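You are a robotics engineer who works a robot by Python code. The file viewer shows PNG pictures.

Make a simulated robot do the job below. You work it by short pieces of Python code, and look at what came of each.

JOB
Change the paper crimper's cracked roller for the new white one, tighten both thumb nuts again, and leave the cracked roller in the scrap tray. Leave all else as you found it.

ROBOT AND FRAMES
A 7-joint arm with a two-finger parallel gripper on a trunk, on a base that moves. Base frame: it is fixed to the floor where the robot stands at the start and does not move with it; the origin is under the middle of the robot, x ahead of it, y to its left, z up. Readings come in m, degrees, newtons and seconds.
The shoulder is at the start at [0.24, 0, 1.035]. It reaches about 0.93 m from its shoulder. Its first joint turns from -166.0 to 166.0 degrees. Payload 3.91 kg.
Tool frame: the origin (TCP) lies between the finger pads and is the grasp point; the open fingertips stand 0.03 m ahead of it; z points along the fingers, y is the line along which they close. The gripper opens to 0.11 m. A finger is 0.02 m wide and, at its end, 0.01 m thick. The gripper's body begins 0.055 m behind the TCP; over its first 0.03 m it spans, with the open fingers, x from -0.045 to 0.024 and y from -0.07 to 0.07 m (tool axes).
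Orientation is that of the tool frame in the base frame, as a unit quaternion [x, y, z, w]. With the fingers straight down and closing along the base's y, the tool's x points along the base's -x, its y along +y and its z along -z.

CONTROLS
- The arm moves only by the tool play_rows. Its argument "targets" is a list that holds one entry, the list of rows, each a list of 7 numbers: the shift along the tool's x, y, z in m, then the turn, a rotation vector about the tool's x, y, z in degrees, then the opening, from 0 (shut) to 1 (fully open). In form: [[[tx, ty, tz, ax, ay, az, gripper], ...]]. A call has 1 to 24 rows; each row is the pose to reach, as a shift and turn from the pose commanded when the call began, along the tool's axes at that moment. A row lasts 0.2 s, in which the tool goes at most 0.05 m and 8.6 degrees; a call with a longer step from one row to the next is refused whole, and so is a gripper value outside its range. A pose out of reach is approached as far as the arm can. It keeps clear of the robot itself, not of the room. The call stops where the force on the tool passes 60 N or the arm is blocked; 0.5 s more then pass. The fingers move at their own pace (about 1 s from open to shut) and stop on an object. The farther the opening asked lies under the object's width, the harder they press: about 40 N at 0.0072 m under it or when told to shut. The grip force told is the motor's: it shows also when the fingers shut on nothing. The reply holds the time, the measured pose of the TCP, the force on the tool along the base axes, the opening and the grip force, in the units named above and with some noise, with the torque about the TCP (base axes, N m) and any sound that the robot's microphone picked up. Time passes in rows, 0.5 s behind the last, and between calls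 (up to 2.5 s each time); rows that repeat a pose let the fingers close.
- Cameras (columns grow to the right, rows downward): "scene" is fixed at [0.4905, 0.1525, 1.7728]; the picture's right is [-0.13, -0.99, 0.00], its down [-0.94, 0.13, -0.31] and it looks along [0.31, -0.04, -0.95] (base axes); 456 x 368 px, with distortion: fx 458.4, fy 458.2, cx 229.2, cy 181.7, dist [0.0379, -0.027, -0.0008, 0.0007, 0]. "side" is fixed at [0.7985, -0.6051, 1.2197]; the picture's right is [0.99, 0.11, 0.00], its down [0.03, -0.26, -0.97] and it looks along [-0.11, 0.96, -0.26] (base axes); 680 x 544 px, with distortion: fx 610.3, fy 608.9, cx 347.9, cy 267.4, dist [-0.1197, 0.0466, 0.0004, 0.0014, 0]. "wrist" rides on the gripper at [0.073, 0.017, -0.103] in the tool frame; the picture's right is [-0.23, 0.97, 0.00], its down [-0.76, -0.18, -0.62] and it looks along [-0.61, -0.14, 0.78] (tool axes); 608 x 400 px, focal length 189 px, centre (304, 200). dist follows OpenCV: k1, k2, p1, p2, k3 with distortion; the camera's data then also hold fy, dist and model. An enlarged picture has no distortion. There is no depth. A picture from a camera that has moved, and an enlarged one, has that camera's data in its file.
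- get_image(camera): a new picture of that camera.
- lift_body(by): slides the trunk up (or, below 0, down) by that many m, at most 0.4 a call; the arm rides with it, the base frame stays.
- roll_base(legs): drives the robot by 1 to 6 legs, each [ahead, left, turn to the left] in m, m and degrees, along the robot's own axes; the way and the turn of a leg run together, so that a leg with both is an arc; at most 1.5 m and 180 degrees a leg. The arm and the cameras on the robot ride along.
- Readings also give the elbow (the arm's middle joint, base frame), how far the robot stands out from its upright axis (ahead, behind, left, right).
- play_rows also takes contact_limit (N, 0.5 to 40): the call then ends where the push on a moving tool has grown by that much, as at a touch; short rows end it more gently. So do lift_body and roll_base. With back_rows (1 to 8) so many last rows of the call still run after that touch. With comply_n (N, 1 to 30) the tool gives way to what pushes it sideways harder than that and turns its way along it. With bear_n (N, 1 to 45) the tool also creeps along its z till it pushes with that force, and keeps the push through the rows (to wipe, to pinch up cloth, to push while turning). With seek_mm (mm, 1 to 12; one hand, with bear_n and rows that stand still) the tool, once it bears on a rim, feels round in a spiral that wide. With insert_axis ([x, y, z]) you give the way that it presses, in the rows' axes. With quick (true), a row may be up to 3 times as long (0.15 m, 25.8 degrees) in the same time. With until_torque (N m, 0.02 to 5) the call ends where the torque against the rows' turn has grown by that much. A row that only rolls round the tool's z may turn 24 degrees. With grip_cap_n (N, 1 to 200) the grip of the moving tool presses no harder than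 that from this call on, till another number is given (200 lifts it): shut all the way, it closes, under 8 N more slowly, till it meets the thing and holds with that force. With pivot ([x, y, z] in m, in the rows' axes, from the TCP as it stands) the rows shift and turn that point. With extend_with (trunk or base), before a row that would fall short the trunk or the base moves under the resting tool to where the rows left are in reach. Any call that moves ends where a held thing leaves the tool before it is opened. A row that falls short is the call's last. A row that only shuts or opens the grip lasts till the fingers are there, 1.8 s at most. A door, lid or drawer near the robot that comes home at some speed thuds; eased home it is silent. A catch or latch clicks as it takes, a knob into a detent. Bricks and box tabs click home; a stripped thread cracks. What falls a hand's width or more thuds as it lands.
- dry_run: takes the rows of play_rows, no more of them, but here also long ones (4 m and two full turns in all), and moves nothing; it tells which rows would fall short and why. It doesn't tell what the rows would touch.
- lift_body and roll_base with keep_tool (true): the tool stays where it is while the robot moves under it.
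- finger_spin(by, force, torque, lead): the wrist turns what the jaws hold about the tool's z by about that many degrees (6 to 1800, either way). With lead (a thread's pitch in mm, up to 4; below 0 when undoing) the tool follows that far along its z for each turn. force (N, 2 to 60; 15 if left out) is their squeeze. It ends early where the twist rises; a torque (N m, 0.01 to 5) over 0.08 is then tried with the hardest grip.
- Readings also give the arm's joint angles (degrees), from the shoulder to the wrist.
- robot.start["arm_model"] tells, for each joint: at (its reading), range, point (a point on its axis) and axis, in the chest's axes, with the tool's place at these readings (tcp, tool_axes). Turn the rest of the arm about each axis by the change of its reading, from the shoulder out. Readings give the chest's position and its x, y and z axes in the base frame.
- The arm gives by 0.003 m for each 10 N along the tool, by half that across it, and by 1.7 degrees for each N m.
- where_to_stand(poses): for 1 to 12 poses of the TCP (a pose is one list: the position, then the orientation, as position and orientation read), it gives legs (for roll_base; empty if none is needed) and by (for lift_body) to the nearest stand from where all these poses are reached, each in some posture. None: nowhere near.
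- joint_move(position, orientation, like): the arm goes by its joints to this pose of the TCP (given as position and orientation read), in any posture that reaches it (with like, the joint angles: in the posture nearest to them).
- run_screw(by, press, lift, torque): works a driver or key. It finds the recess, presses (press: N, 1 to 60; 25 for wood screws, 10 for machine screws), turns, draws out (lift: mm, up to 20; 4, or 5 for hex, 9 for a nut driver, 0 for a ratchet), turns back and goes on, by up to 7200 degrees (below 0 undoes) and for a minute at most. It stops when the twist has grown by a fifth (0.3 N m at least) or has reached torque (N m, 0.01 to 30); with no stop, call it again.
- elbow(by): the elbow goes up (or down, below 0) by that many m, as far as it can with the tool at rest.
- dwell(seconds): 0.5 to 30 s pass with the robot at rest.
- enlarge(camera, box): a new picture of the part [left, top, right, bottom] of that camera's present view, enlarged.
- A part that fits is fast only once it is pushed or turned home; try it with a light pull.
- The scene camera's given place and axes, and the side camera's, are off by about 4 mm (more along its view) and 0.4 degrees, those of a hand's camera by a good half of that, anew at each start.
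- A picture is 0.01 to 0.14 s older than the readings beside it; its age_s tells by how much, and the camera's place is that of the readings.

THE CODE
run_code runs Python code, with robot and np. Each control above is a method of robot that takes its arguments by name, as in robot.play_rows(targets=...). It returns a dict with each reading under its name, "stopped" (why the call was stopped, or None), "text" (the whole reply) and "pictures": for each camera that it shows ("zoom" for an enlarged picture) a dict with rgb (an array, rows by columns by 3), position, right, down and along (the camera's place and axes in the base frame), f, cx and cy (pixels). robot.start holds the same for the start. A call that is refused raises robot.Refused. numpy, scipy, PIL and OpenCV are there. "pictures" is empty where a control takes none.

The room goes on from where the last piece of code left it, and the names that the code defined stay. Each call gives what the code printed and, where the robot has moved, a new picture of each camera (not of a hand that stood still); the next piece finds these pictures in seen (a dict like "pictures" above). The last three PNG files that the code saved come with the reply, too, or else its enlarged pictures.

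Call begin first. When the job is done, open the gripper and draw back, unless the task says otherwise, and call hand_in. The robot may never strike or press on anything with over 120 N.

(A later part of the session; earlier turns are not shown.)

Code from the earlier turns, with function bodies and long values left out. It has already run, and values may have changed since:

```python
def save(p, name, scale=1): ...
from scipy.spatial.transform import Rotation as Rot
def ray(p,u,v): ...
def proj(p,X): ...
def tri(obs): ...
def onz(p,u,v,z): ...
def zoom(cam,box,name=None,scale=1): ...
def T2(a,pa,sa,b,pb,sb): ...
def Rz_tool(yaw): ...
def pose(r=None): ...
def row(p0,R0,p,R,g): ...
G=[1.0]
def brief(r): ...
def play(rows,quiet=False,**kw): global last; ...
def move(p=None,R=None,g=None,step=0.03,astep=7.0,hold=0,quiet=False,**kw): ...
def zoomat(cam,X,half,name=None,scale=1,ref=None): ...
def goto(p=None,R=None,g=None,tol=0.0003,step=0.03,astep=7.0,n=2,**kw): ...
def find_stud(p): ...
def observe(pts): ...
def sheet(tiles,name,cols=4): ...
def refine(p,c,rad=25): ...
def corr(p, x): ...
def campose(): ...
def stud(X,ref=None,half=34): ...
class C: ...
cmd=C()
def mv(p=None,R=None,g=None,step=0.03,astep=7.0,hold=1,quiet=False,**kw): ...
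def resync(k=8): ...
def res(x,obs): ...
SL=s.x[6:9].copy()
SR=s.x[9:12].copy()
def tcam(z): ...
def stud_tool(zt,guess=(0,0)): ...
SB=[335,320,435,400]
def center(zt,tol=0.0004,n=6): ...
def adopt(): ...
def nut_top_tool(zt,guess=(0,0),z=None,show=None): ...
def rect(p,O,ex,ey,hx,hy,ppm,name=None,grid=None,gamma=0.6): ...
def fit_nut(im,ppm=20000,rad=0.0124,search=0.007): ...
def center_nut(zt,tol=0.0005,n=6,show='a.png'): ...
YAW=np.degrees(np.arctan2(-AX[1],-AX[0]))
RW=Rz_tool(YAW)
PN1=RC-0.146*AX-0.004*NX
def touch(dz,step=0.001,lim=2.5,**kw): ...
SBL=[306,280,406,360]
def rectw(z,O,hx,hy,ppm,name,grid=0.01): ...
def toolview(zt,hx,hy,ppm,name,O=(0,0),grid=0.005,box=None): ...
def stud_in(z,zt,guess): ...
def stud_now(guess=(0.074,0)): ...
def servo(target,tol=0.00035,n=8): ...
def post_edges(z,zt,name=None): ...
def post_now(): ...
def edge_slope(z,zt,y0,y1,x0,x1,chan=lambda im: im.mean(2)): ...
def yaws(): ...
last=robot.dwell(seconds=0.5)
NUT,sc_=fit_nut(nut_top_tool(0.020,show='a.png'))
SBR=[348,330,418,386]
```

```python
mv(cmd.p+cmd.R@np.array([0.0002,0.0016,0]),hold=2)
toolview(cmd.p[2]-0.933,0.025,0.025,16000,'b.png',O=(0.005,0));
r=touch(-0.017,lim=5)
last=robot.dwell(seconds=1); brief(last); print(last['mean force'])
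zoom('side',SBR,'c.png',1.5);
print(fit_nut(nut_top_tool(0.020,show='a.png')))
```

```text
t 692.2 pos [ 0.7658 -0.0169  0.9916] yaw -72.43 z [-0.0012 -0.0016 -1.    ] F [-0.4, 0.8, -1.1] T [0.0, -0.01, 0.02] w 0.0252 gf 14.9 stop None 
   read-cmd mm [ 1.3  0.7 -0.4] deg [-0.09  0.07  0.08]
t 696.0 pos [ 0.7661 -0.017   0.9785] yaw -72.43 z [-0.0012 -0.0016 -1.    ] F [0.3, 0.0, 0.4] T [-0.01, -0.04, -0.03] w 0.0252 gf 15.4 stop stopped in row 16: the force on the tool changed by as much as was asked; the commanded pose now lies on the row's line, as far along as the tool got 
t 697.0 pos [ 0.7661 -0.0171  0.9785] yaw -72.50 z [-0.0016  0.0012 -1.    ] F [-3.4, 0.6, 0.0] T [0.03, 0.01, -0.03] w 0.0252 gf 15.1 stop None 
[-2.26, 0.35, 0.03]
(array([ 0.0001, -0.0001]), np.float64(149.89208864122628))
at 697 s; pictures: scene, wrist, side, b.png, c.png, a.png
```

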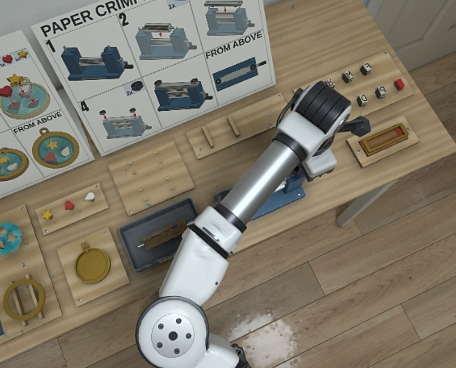

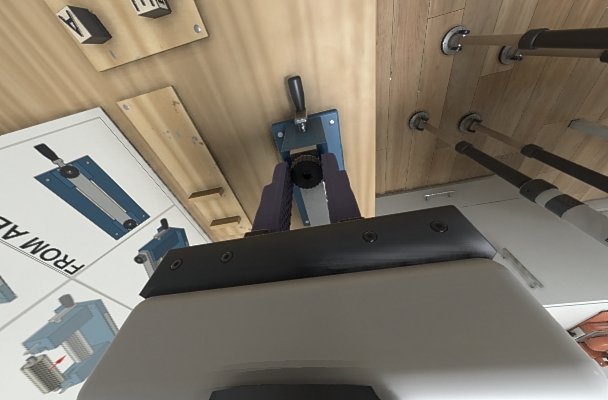

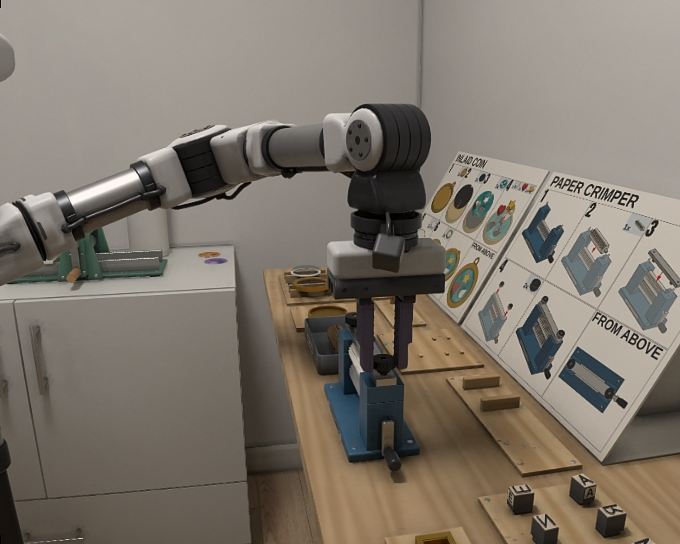

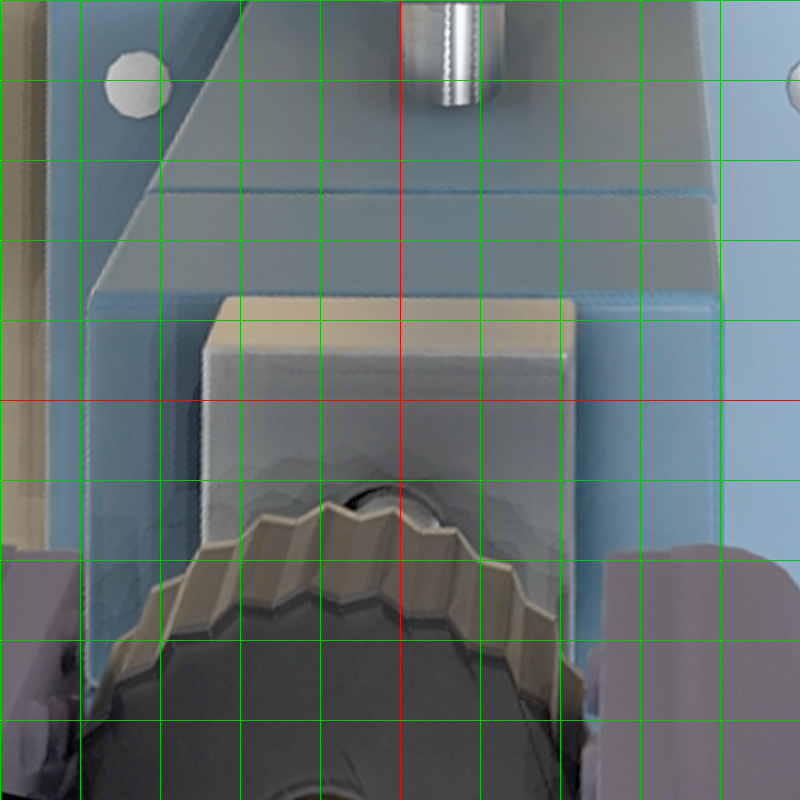

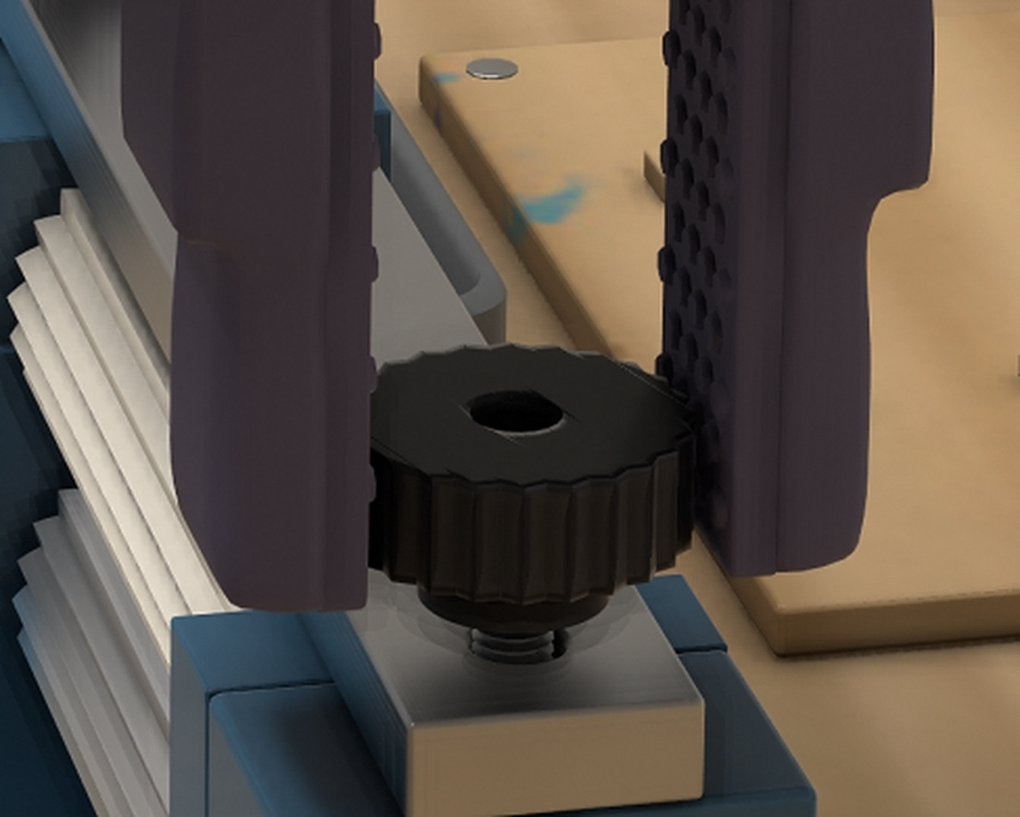

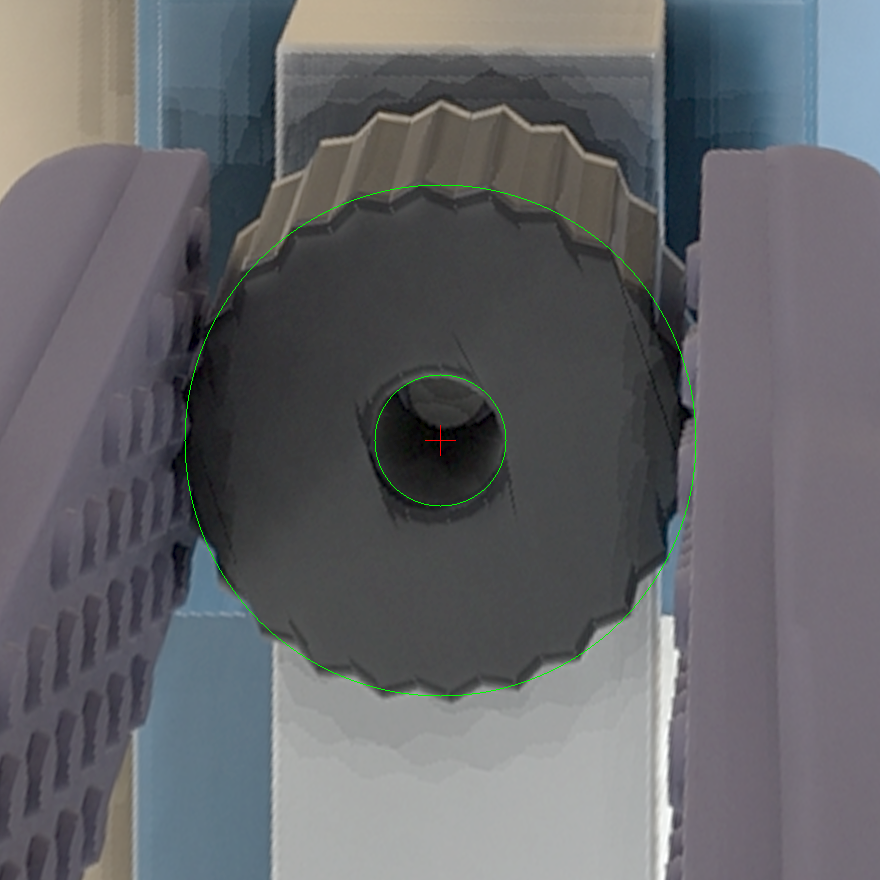

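```python
last=robot.finger_spin(by=1080,force=15,lead=1.0); print(last['text'])
print(fit_nut(nut_top_tool(0.020,show='c.png')))
if 'stopped:' not in last['text']:
    last=robot.finger_spin(by=720,force=15,lead=1.0); print(last['text'])
zoom('side',SB,'b.png',1.5)
print(fit_nut(nut_top_tool(0.020,show='a.png')))
```

```text
clock: 758.5
position: [0.7654, -0.0175, 0.9767]
orientation: [0.198, 0.98, 0.0, 0.002]
force: [0.7, -0.6, 0.7]
mean force: [-0.07, 0.13, 0.03]
wrist_torque: [0.06, -0.01, -0.02]
gripper_width: 0.0393
grasp_force: 0.0
joint angles: [-45.6, 98.9, 77.2, 93.6, 80.3, 101.9, 152.9]
elbow: [0.5112, 0.2292, 1.0972]
trunk travel left (down, up): [-0.551, 0.132]
robot x, y, heading: [-0.0019, -0.0046, 0.2]
stands out: [0.816, 0.34, 0.34, 0.34]
chest position: [0.1397, -0.0004, 1.0364]
chest axes: [[1.0, 0.0, 0.0], [0.0, 1.0, 0.0], [0.0, 0.0, 1.0]]
fingers rolled: 1030.0
strokes: 7
(array([-0.0001, -0.0003]), np.float64(142.12456683292987))
clock: 820.8
position: [0.765, -0.0167, 0.9738]
orientation: [0.922, -0.388, 0.001, -0.001]
force: [0.4, -0.1, 0.6]
mean force: [-0.12, 0.21, 0.04]
wrist_torque: [0.02, 0.01, -0.01]
gripper_width: 0.0398
grasp_force: 0.1
joint angles: [-47.1, 109.3, 87.0, 93.6, 70.6, 91.6, -1.6]
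elbow: [0.4987, 0.2233, 1.1574]
trunk travel left (down, up): [-0.551, 0.132]
robot x, y, heading: [-0.0019, -0.0046, 0.2]
stands out: [0.825, 0.34, 0.34, 0.34]
chest position: [0.1397, -0.0004, 1.0364]
chest axes: [[1.0, 0.0, 0.0], [0.0, 1.0, 0.0], [0.0, 0.0, 1.0]]
fingers rolled: 467.0
strokes: 7
stopped: it turns too hard, or the strokes slip, at about 0.31 N m
(array([-0.0001, -0.0003]), np.float64(128.5976141989231))
at 821 s; pictures: scene, wrist, side, c.png, b.png, a.png
```

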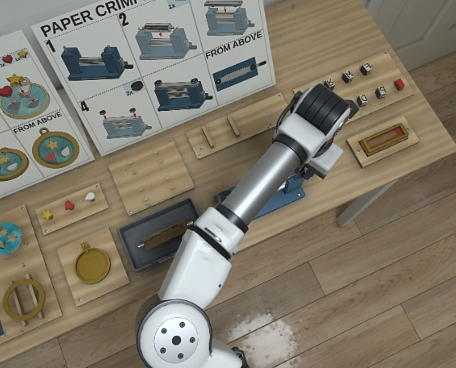

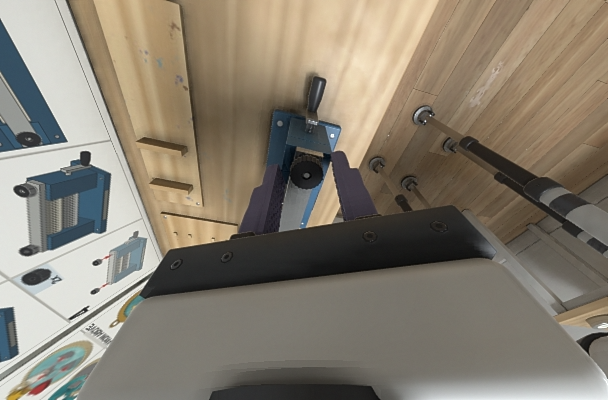

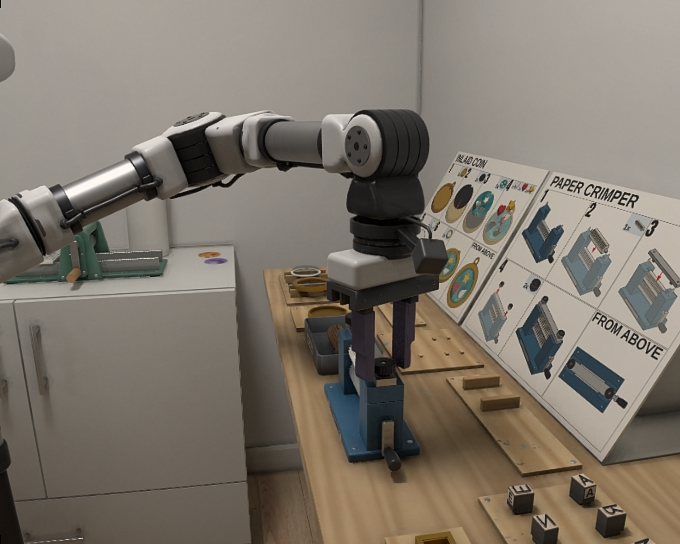

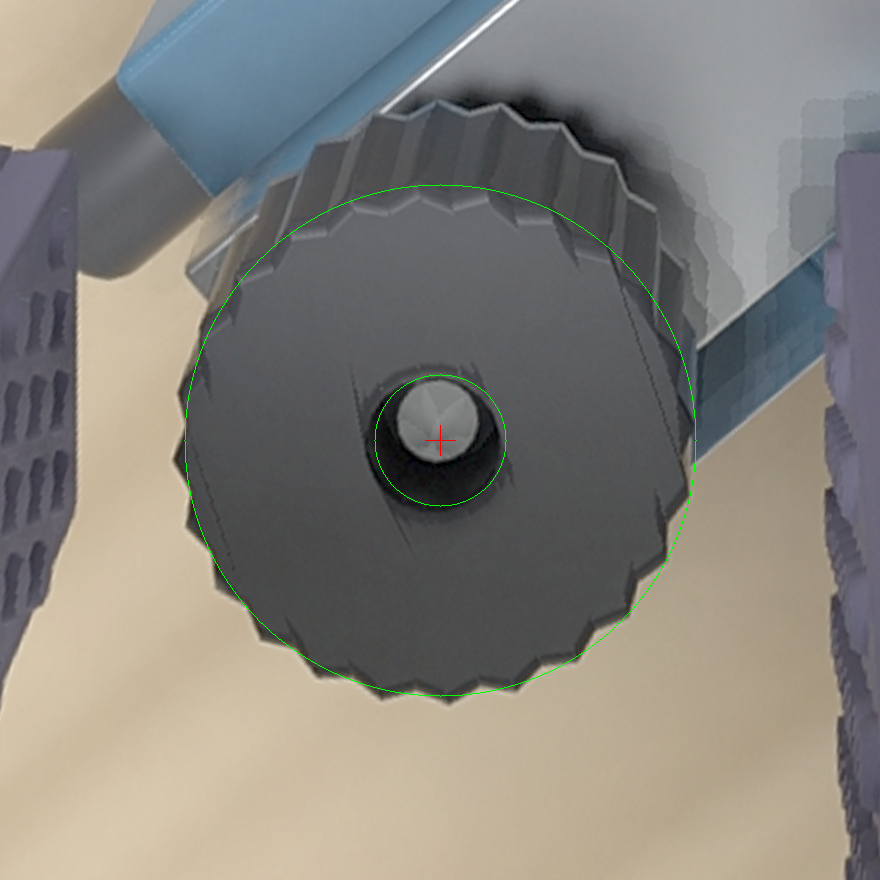

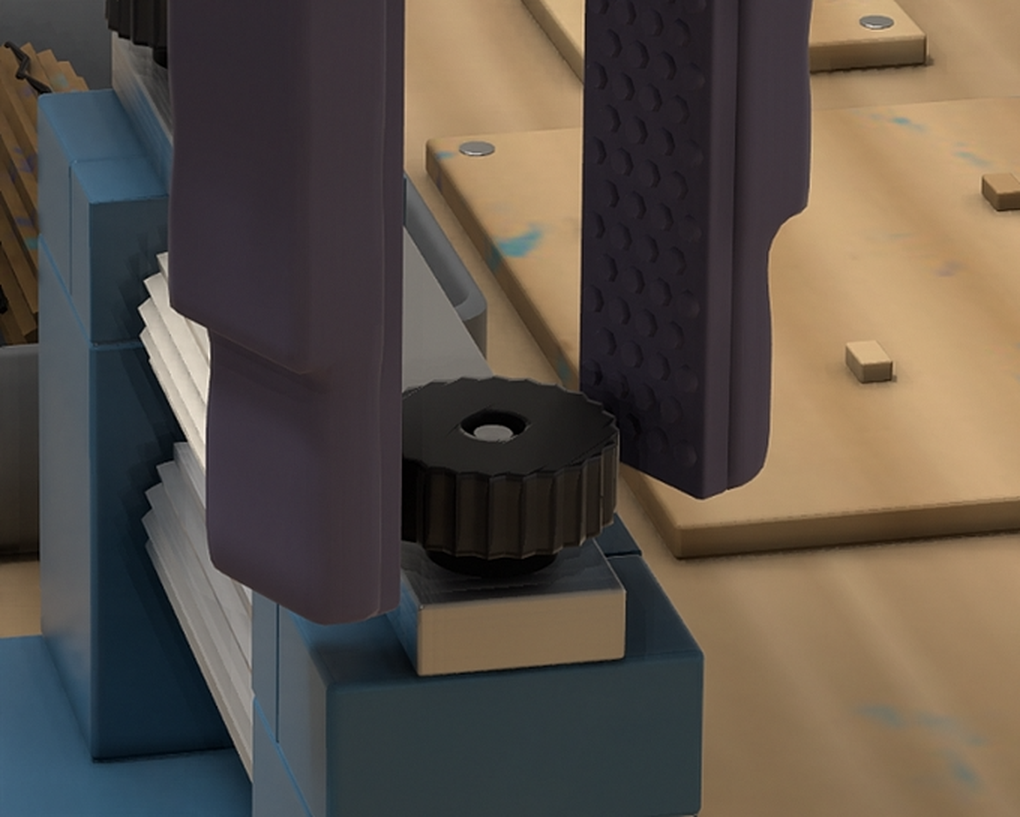

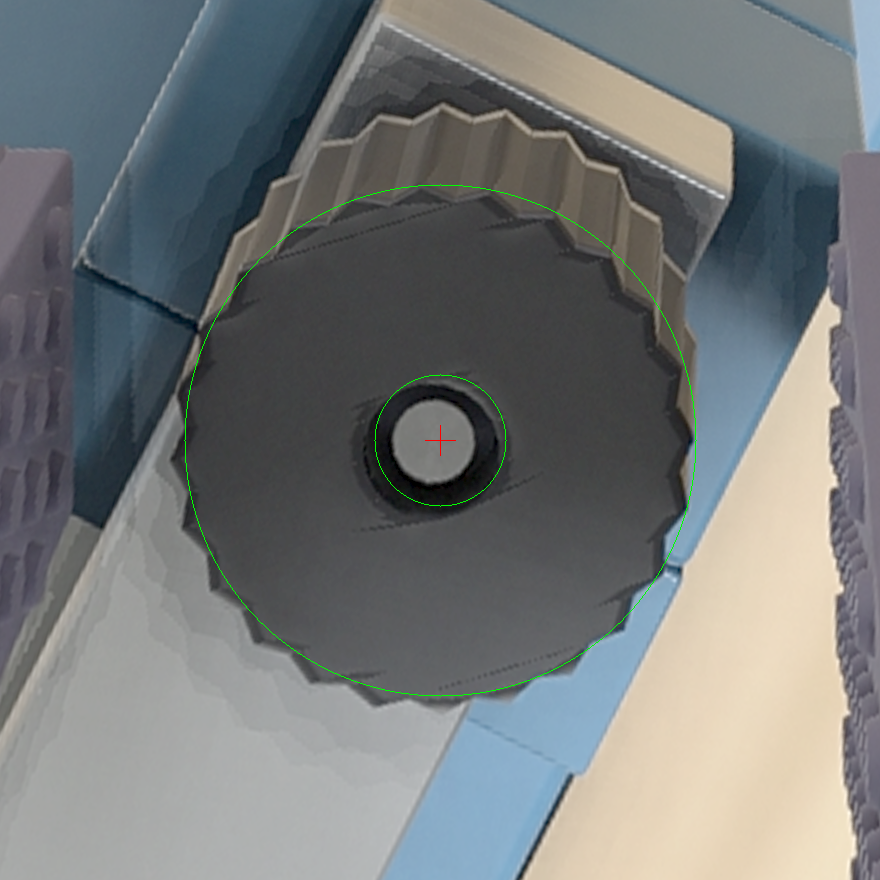

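```python
def check_nut():
    mv(g=0.0,hold=6,grip_cap_n=35,quiet=True)
    l=robot.dwell(seconds=1); print('gripped',l['mean force'],l['wrist_torque'],l['gripper_width'])
    r=mv(cmd.p+[0,0,0.002],step=0.0005,hold=3,quiet=True); print('pull',r['force'],r['position'])
    r=mv(cmd.p+[0,0,-0.002],step=0.0005,hold=2,quiet=True); print('back',r['force'],r['position'])
    for i in range(8):
        r=mv(R=cmd.R@Rot.from_euler('z',1.0,degrees=True).as_matrix(),hold=2,quiet=True)
        print(i+1,r['wrist_torque'],r['force'],[k for k in r if 'sound' in k])
        if abs(r['wrist_torque'][2])>0.17 or r['stopped']: break
    mv(g=0.35,hold=5)
cmd.p=np.array([SR[0],SR[1],0.9745]); cmd.R=pose()[1]; cmd.errs=[]; G[0]=0.36
check_nut()
zoom('side',SB,'b.png',1.5);
print(fit_nut(nut_top_tool(0.020,show='a.png')))
```

```text
gripped [-0.48, -0.07, 0.26] [0.03, 0.0, 0.02] 0.0239
pull [-2.2, 0.2, -5.7] [0.7651, -0.0167, 0.9738]
back [0.6, 1.9, -1.1] [0.765, -0.0167, 0.9738]
1 [-0.02, 0.02, 0.14] [-0.3, 0.2, -0.3] []
2 [0.01, 0.01, 0.13] [-0.1, -0.8, -0.1] []
3 [-0.04, -0.02, 0.16] [-0.5, -0.2, 0.7] []
4 [0.02, 0.08, 0.17] [0.1, -0.1, -0.1] []
5 [0.04, 0.05, 0.2] [-2.4, 1.0, 0.0] []
t 832.4 pos [ 0.7652 -0.0168  0.9738] yaw -50.57 z [ 0.0009  0.0018 -1.    ] F [0.3, -1.0, 0.3] T [0.0, 0.04, -0.05] w 0.0387 gf 0.0 stop None 
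   read-cmd mm [-0.7  0.2 -0.7] deg [0.04 0.1  0.08]
(array([-0.0003, -0.0002]), np.float64(127.93856231197714))
at 832 s; pictures: scene, wrist, side, b.png, a.png
```

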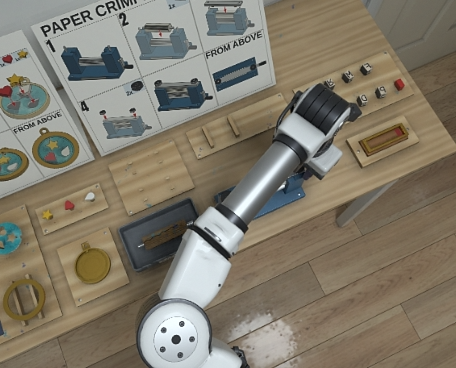

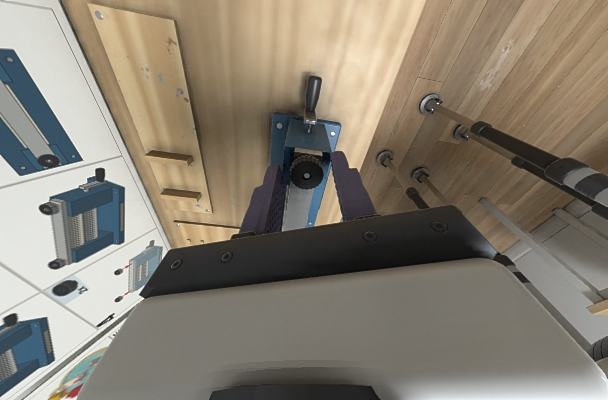

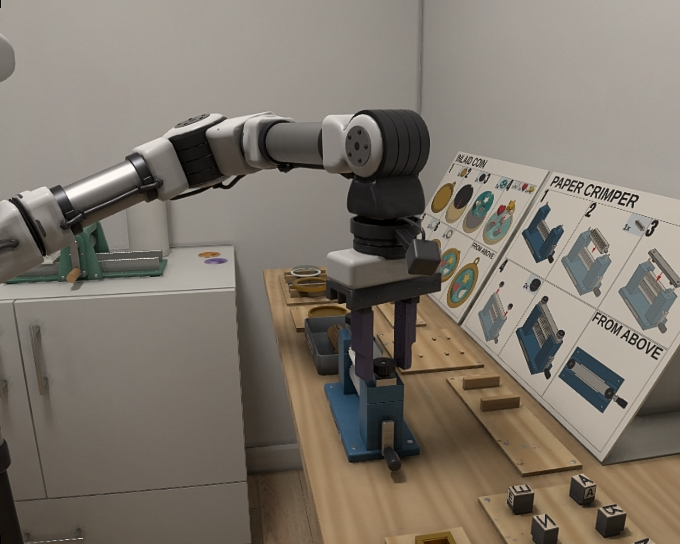

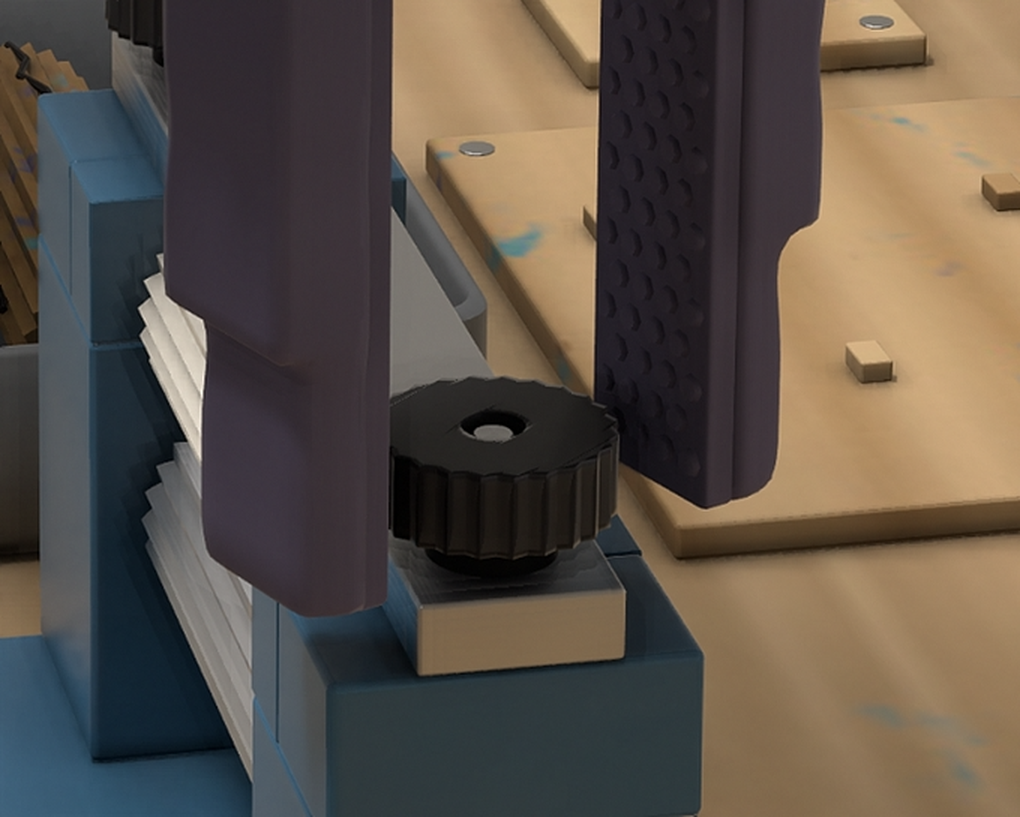

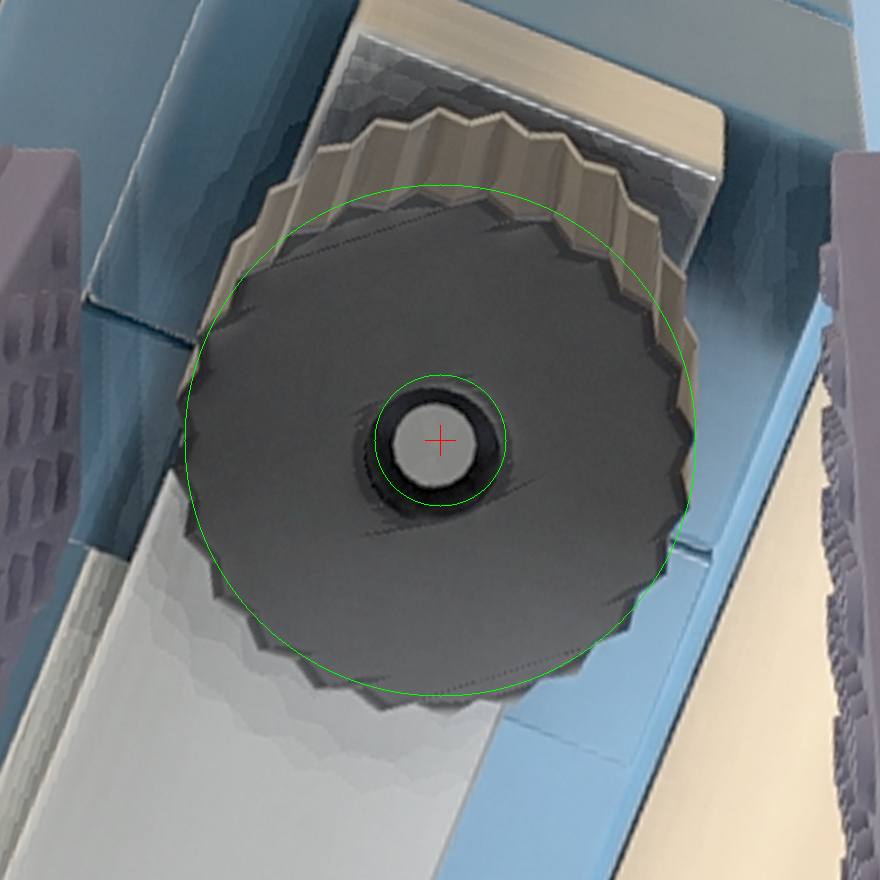

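```python
mv(cmd.p+[0,0,0.035],step=0.008)
mv([SL[0],SL[1],1.01],RW,step=0.015)
mv([SL[0],SL[1],0.995],RW,step=0.005)
resync(3)
r=mv([SL[0],SL[1],0.975],RW,step=0.004,hold=2,contact_limit=4)
center_nut(0.020,show='c.png')
check_nut()
zoom('side',SBL,'b.png',1.5);
print(fit_nut(nut_top_tool(0.020,show='a.png')))
```

```text
t 834.0 pos [ 0.7668 -0.0177  1.0111] yaw -50.57 z [ 0.0009  0.0018 -1.    ] F [0.0, -1.1, 0.0] T [0.01, -0.01, -0.01] w 0.0387 gf 0.1 stop None 
   read-cmd mm [ 0.9 -0.7  1.6] deg [0.04 0.1  0.08]
t 836.5 pos [0.7179 0.1263 1.0108] yaw -72.75 z [ 0.0036 -0.0052 -1.    ] F [0.1, -0.2, 0.2] T [0.05, 0.0, -0.01] w 0.0387 gf 0.1 stop None 
   read-cmd mm [-3.4  1.6  0.8] deg [-0.3  -0.21 -0.24]
t 837.6 pos [0.7198 0.1246 0.9951] yaw -72.59 z [ 0.0048 -0.0036 -1.    ] F [0.1, 0.0, 0.2] T [0.0, -0.02, -0.01] w 0.0387 gf 0.0 stop None 
   read-cmd mm [-1.5 -0.1  0.1] deg [-0.2  -0.28 -0.08]
resync [-1.37  0.27  0.83] [-0.15 -0.13 -0.08]
t 839.4 pos [0.7212 0.1254 0.9735] yaw -72.59 z [ 0.0048 -0.0036 -1.    ] F [0.7, -0.3, 0.4] T [0.02, -0.01, 0.01] w 0.0387 gf 0.0 stop None 
   read-cmd mm [-0.1  0.7 -1.5] deg [-0.2  -0.28 -0.08]
  off [-0.8 -0.1] 143
  off [-0.75 -0.05] 144
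  off [ 0.65 -0.6 ] 136
  off [-0.8 -0.1] 143
  off [-0.2  1.3] 140
  off [ 0.3 -0.3] 135
gripped [0.36, 0.05, -0.05] [0.02, -0.04, 0.04] 0.0245
pull [-1.2, -3.5, -5.2] [0.7211, 0.1248, 0.9738]
back [-4.9, -2.1, 1.0] [0.7211, 0.1248, 0.9738]
1 [-0.01, 0.0, 0.15] [-5.0, -2.5, 0.0] []
2 [-0.03, -0.05, 0.25] [-4.2, -3.1, 0.1] []
t 852.9 pos [0.721  0.1247 0.9737] yaw -74.15 z [-0.0044  0.0008 -1.    ] F [-0.2, -0.3, 0.5] T [0.0, 0.02, 0.0] w 0.0383 gf 0.0 stop None 
   read-cmd mm [ 0.3 -1.  -1.3] deg [0.05 0.25 0.36]
(array([-0.0001, -0.0005]), np.float64(134.3094440430403))
at 853 s; pictures: scene, wrist, side, c.png, b.png, a.png
```

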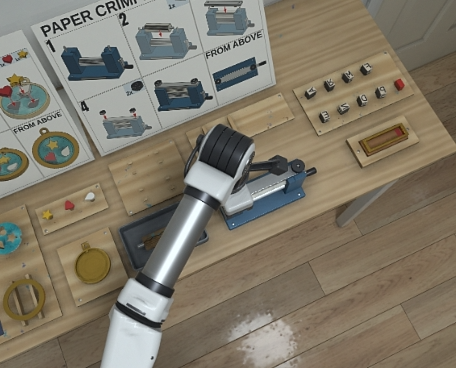

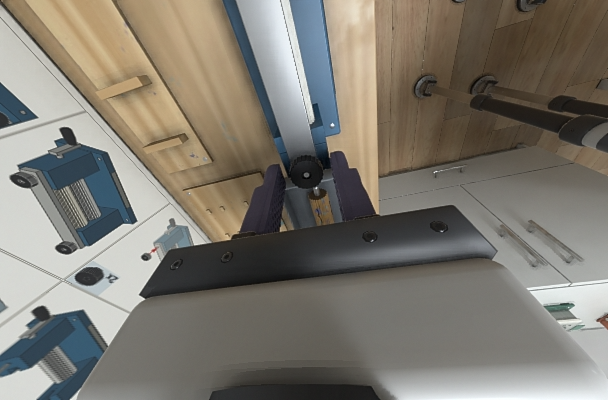

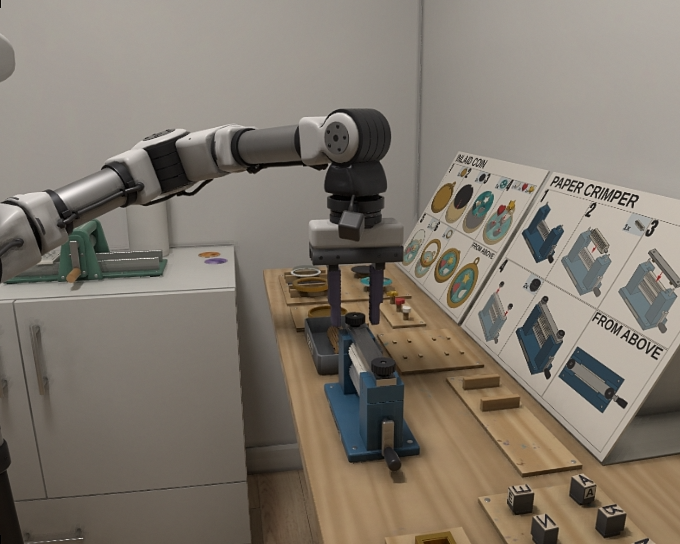

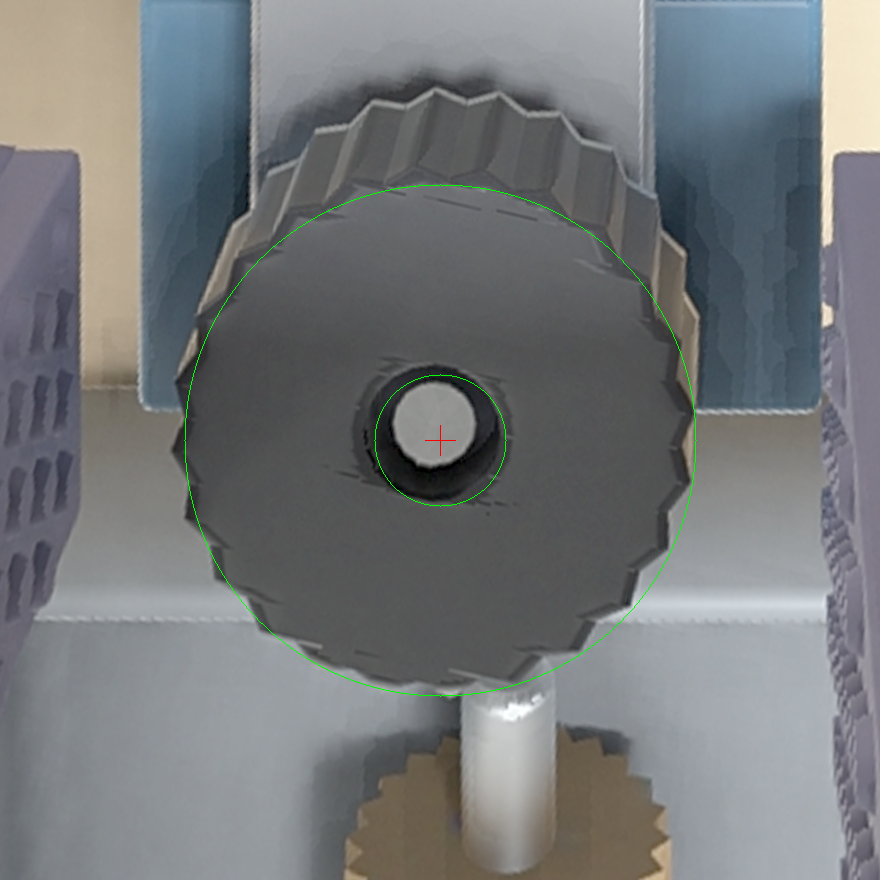

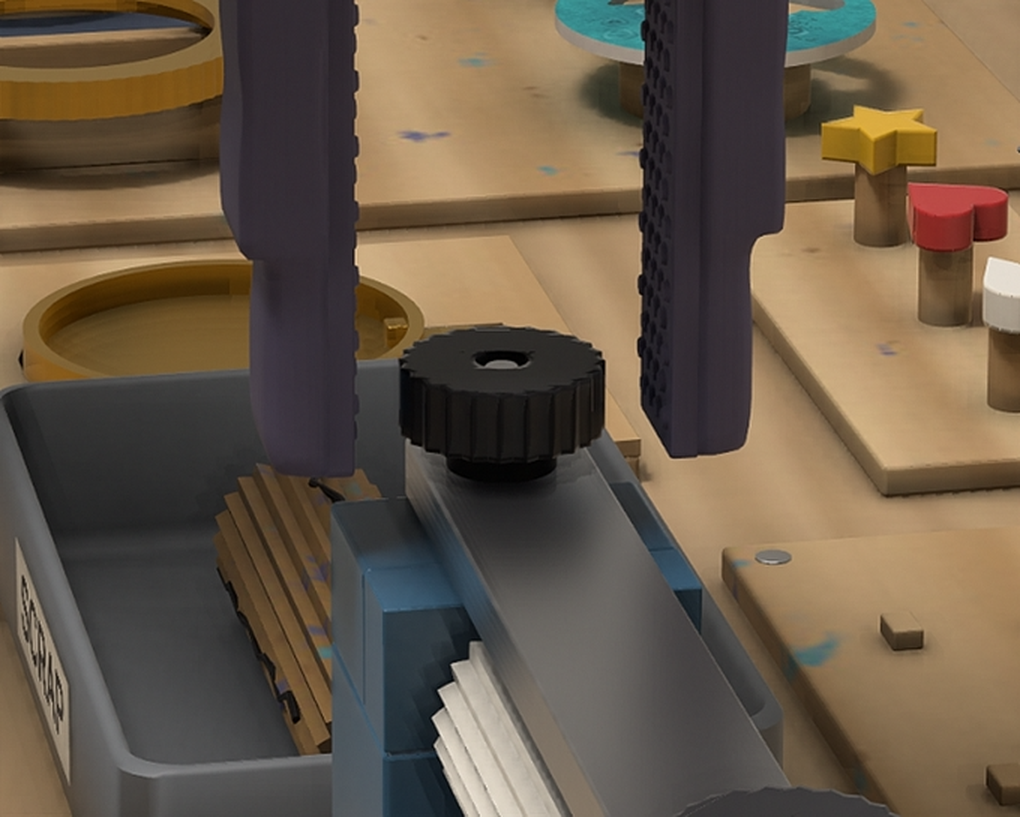

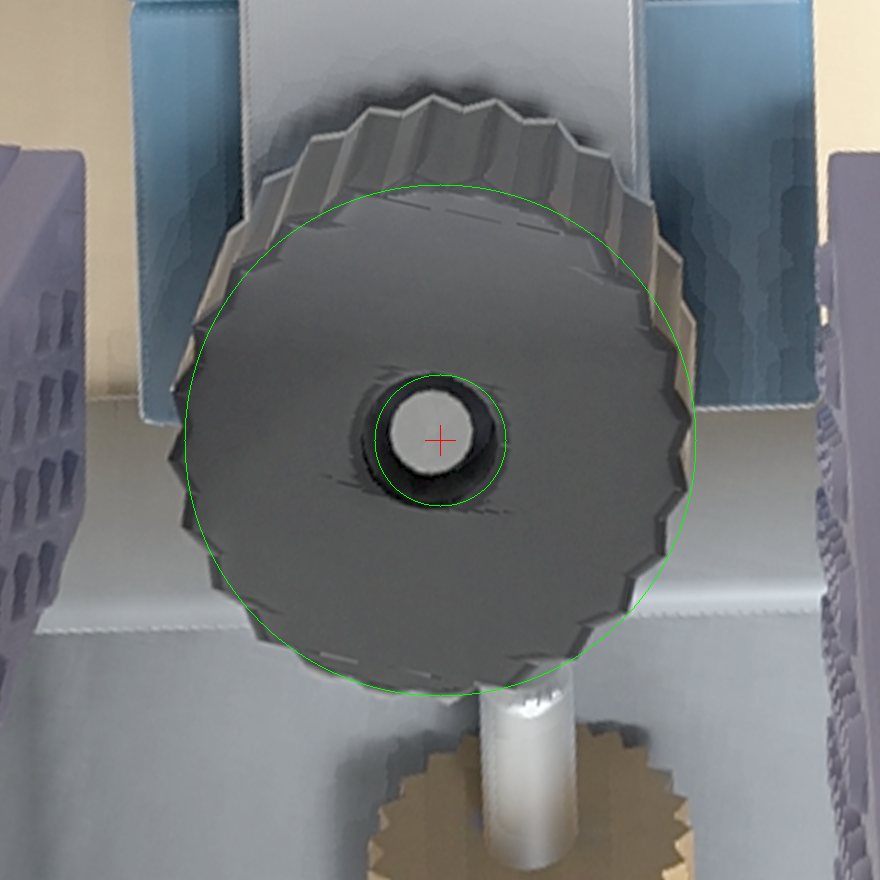

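```python
mv(cmd.p+[0,0,0.035],step=0.008)
R1=Rz_tool(YAW+15)
mv([SR[0],SR[1],1.01],R1,step=0.015)
mv([SR[0],SR[1],0.995],R1,step=0.005)
resync(3)
r=mv([SR[0],SR[1],0.975],R1,step=0.004,hold=2,contact_limit=4)
center_nut(0.020,show='c.png')
mv(g=0.0,hold=6,grip_cap_n=35,quiet=True)
hist=[]
for i in range(20):
    r=mv(R=cmd.R@Rot.from_euler('z',2.0,degrees=True).as_matrix(),hold=2,quiet=True)
    hist.append(r['wrist_torque'][2]); print(2*(i+1),r['wrist_torque'],r['force'],[l for l in r['text'].split('\n') if 'sound' in l or 'heard' in l])
    if hist[-1]>=0.28 or (len(hist)>1 and np.mean(hist[-2:])>=0.245) or r['stopped']: break
mv(g=0.35,hold=5)
zoom('side',SB,'b.png',1.5);
print(fit_nut(nut_top_tool(0.020,show='a.png')))
```

```text
t 854.4 pos [0.7211 0.1251 1.0079] yaw -74.63 z [-0.0016  0.0012 -1.    ] F [0.2, 0.4, -0.4] T [0.0, 0.0, 0.04] w 0.0383 gf 0.0 stop None 
   read-cmd mm [ 0.4 -0.6 -2.1] deg [ 0.07  0.09 -0.12]
t 856.9 pos [ 0.7677 -0.0193  1.0078] yaw -57.64 z [-0.0088  0.0048 -0.9999] F [-0.3, 0.8, 0.5] T [-0.04, 0.03, 0.02] w 0.0383 gf 0.1 stop None 
   read-cmd mm [ 1.8 -2.3 -2.2] deg [ 0.28  0.5  -0.13]
t 858.0 pos [ 0.7669 -0.0182  0.9941] yaw -57.74 z [-0.0053  0.0029 -1.    ] F [-0.2, 0.0, -0.3] T [0.01, -0.05, -0.02] w 0.0383 gf 0.0 stop None 
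   read-cmd mm [ 1.  -1.2 -0.9] deg [ 0.17  0.3  -0.23]
resync [ 1.03 -1.39 -1.73] [ 0.17  0.3  -0.16]
t 859.6 pos [ 0.7671 -0.016   0.9738] yaw -57.64 z [ 0.0019  0.0035 -1.    ] F [-0.9, 0.4, -0.6] T [-0.02, -0.02, 0.0] w 0.0383 gf 0.1 stop None 
   read-cmd mm [ 1.2  1.  -1.2] deg [ 0.2  -0.11 -0.13]
  off [0.1 1.2] 152
  off [1.35 0.6 ] 163
  off [-0.1  0.6] 145
  off [1.8 0.2] 167
  off [-0.6  -0.55] 142
  off [-0.5  -0.45] 144
2 [0.02, 0.03, 0.15] [3.5, -0.3, 0.7] []
4 [0.0, 0.06, 0.19] [3.2, -1.4, 0.2] []
6 [0.01, 0.04, 0.14] [3.7, 0.3, 0.6] []
8 [-0.02, -0.01, 0.12] [-0.5, -0.2, 0.7] []
10 [0.04, -0.01, 0.2] [-0.2, 2.0, -2.0] []
12 [0.04, -0.14, 0.17] [-0.5, 3.3, -0.5] []
14 [0.02, -0.05, 0.14] [-0.9, 3.7, -0.6] []
16 [0.02, 0.04, 0.22] [-0.1, 0.3, 0.1] []
18 [-0.06, -0.02, 0.21] [-3.8, 1.0, -0.1] []
20 [0.05, 0.05, 0.12] [-0.5, -0.1, 2.2] []
22 [-0.09, 0.0, 0.2] [-1.8, 0.6, 2.8] []
24 [0.02, -0.01, 0.21] [-2.8, 0.1, 1.7] []
26 [0.0, 0.02, 0.22] [-0.9, 0.2, 3.4] []
28 [0.02, -0.03, 0.22] [-2.9, 0.0, 1.4] []
30 [0.02, 0.03, 0.2] [-3.8, 1.4, 1.1] []
32 [-0.02, 0.03, 0.23] [-3.8, 1.1, 0.0] []
34 [0.05, 0.22, 0.2] [-1.4, 0.4, -0.2] []
36 [0.03, -0.01, 0.24] [-4.3, 0.7, 0.1] []
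38 [0.03, 0.08, 0.19] [-3.6, 0.5, 1.0] []
40 [0.03, 0.03, 0.16] [-0.5, -0.6, 0.1] []
t 883.0 pos [ 0.7651 -0.0186  0.974 ] yaw -97.54 z [-0.0013  0.0015 -1.    ] F [-1.0, -1.2, -0.2] T [0.0, -0.02, 0.0] w 0.0388 gf 0.0 stop None 
   read-cmd mm [-0.9  1.  -1. ] deg [ 0.09  0.08 -0.03]
(array([-0.0022, -0.0002]), np.float64(162.52334409691395))
at 883 s; pictures: scene, wrist, side, c.png, b.png, a.png
```

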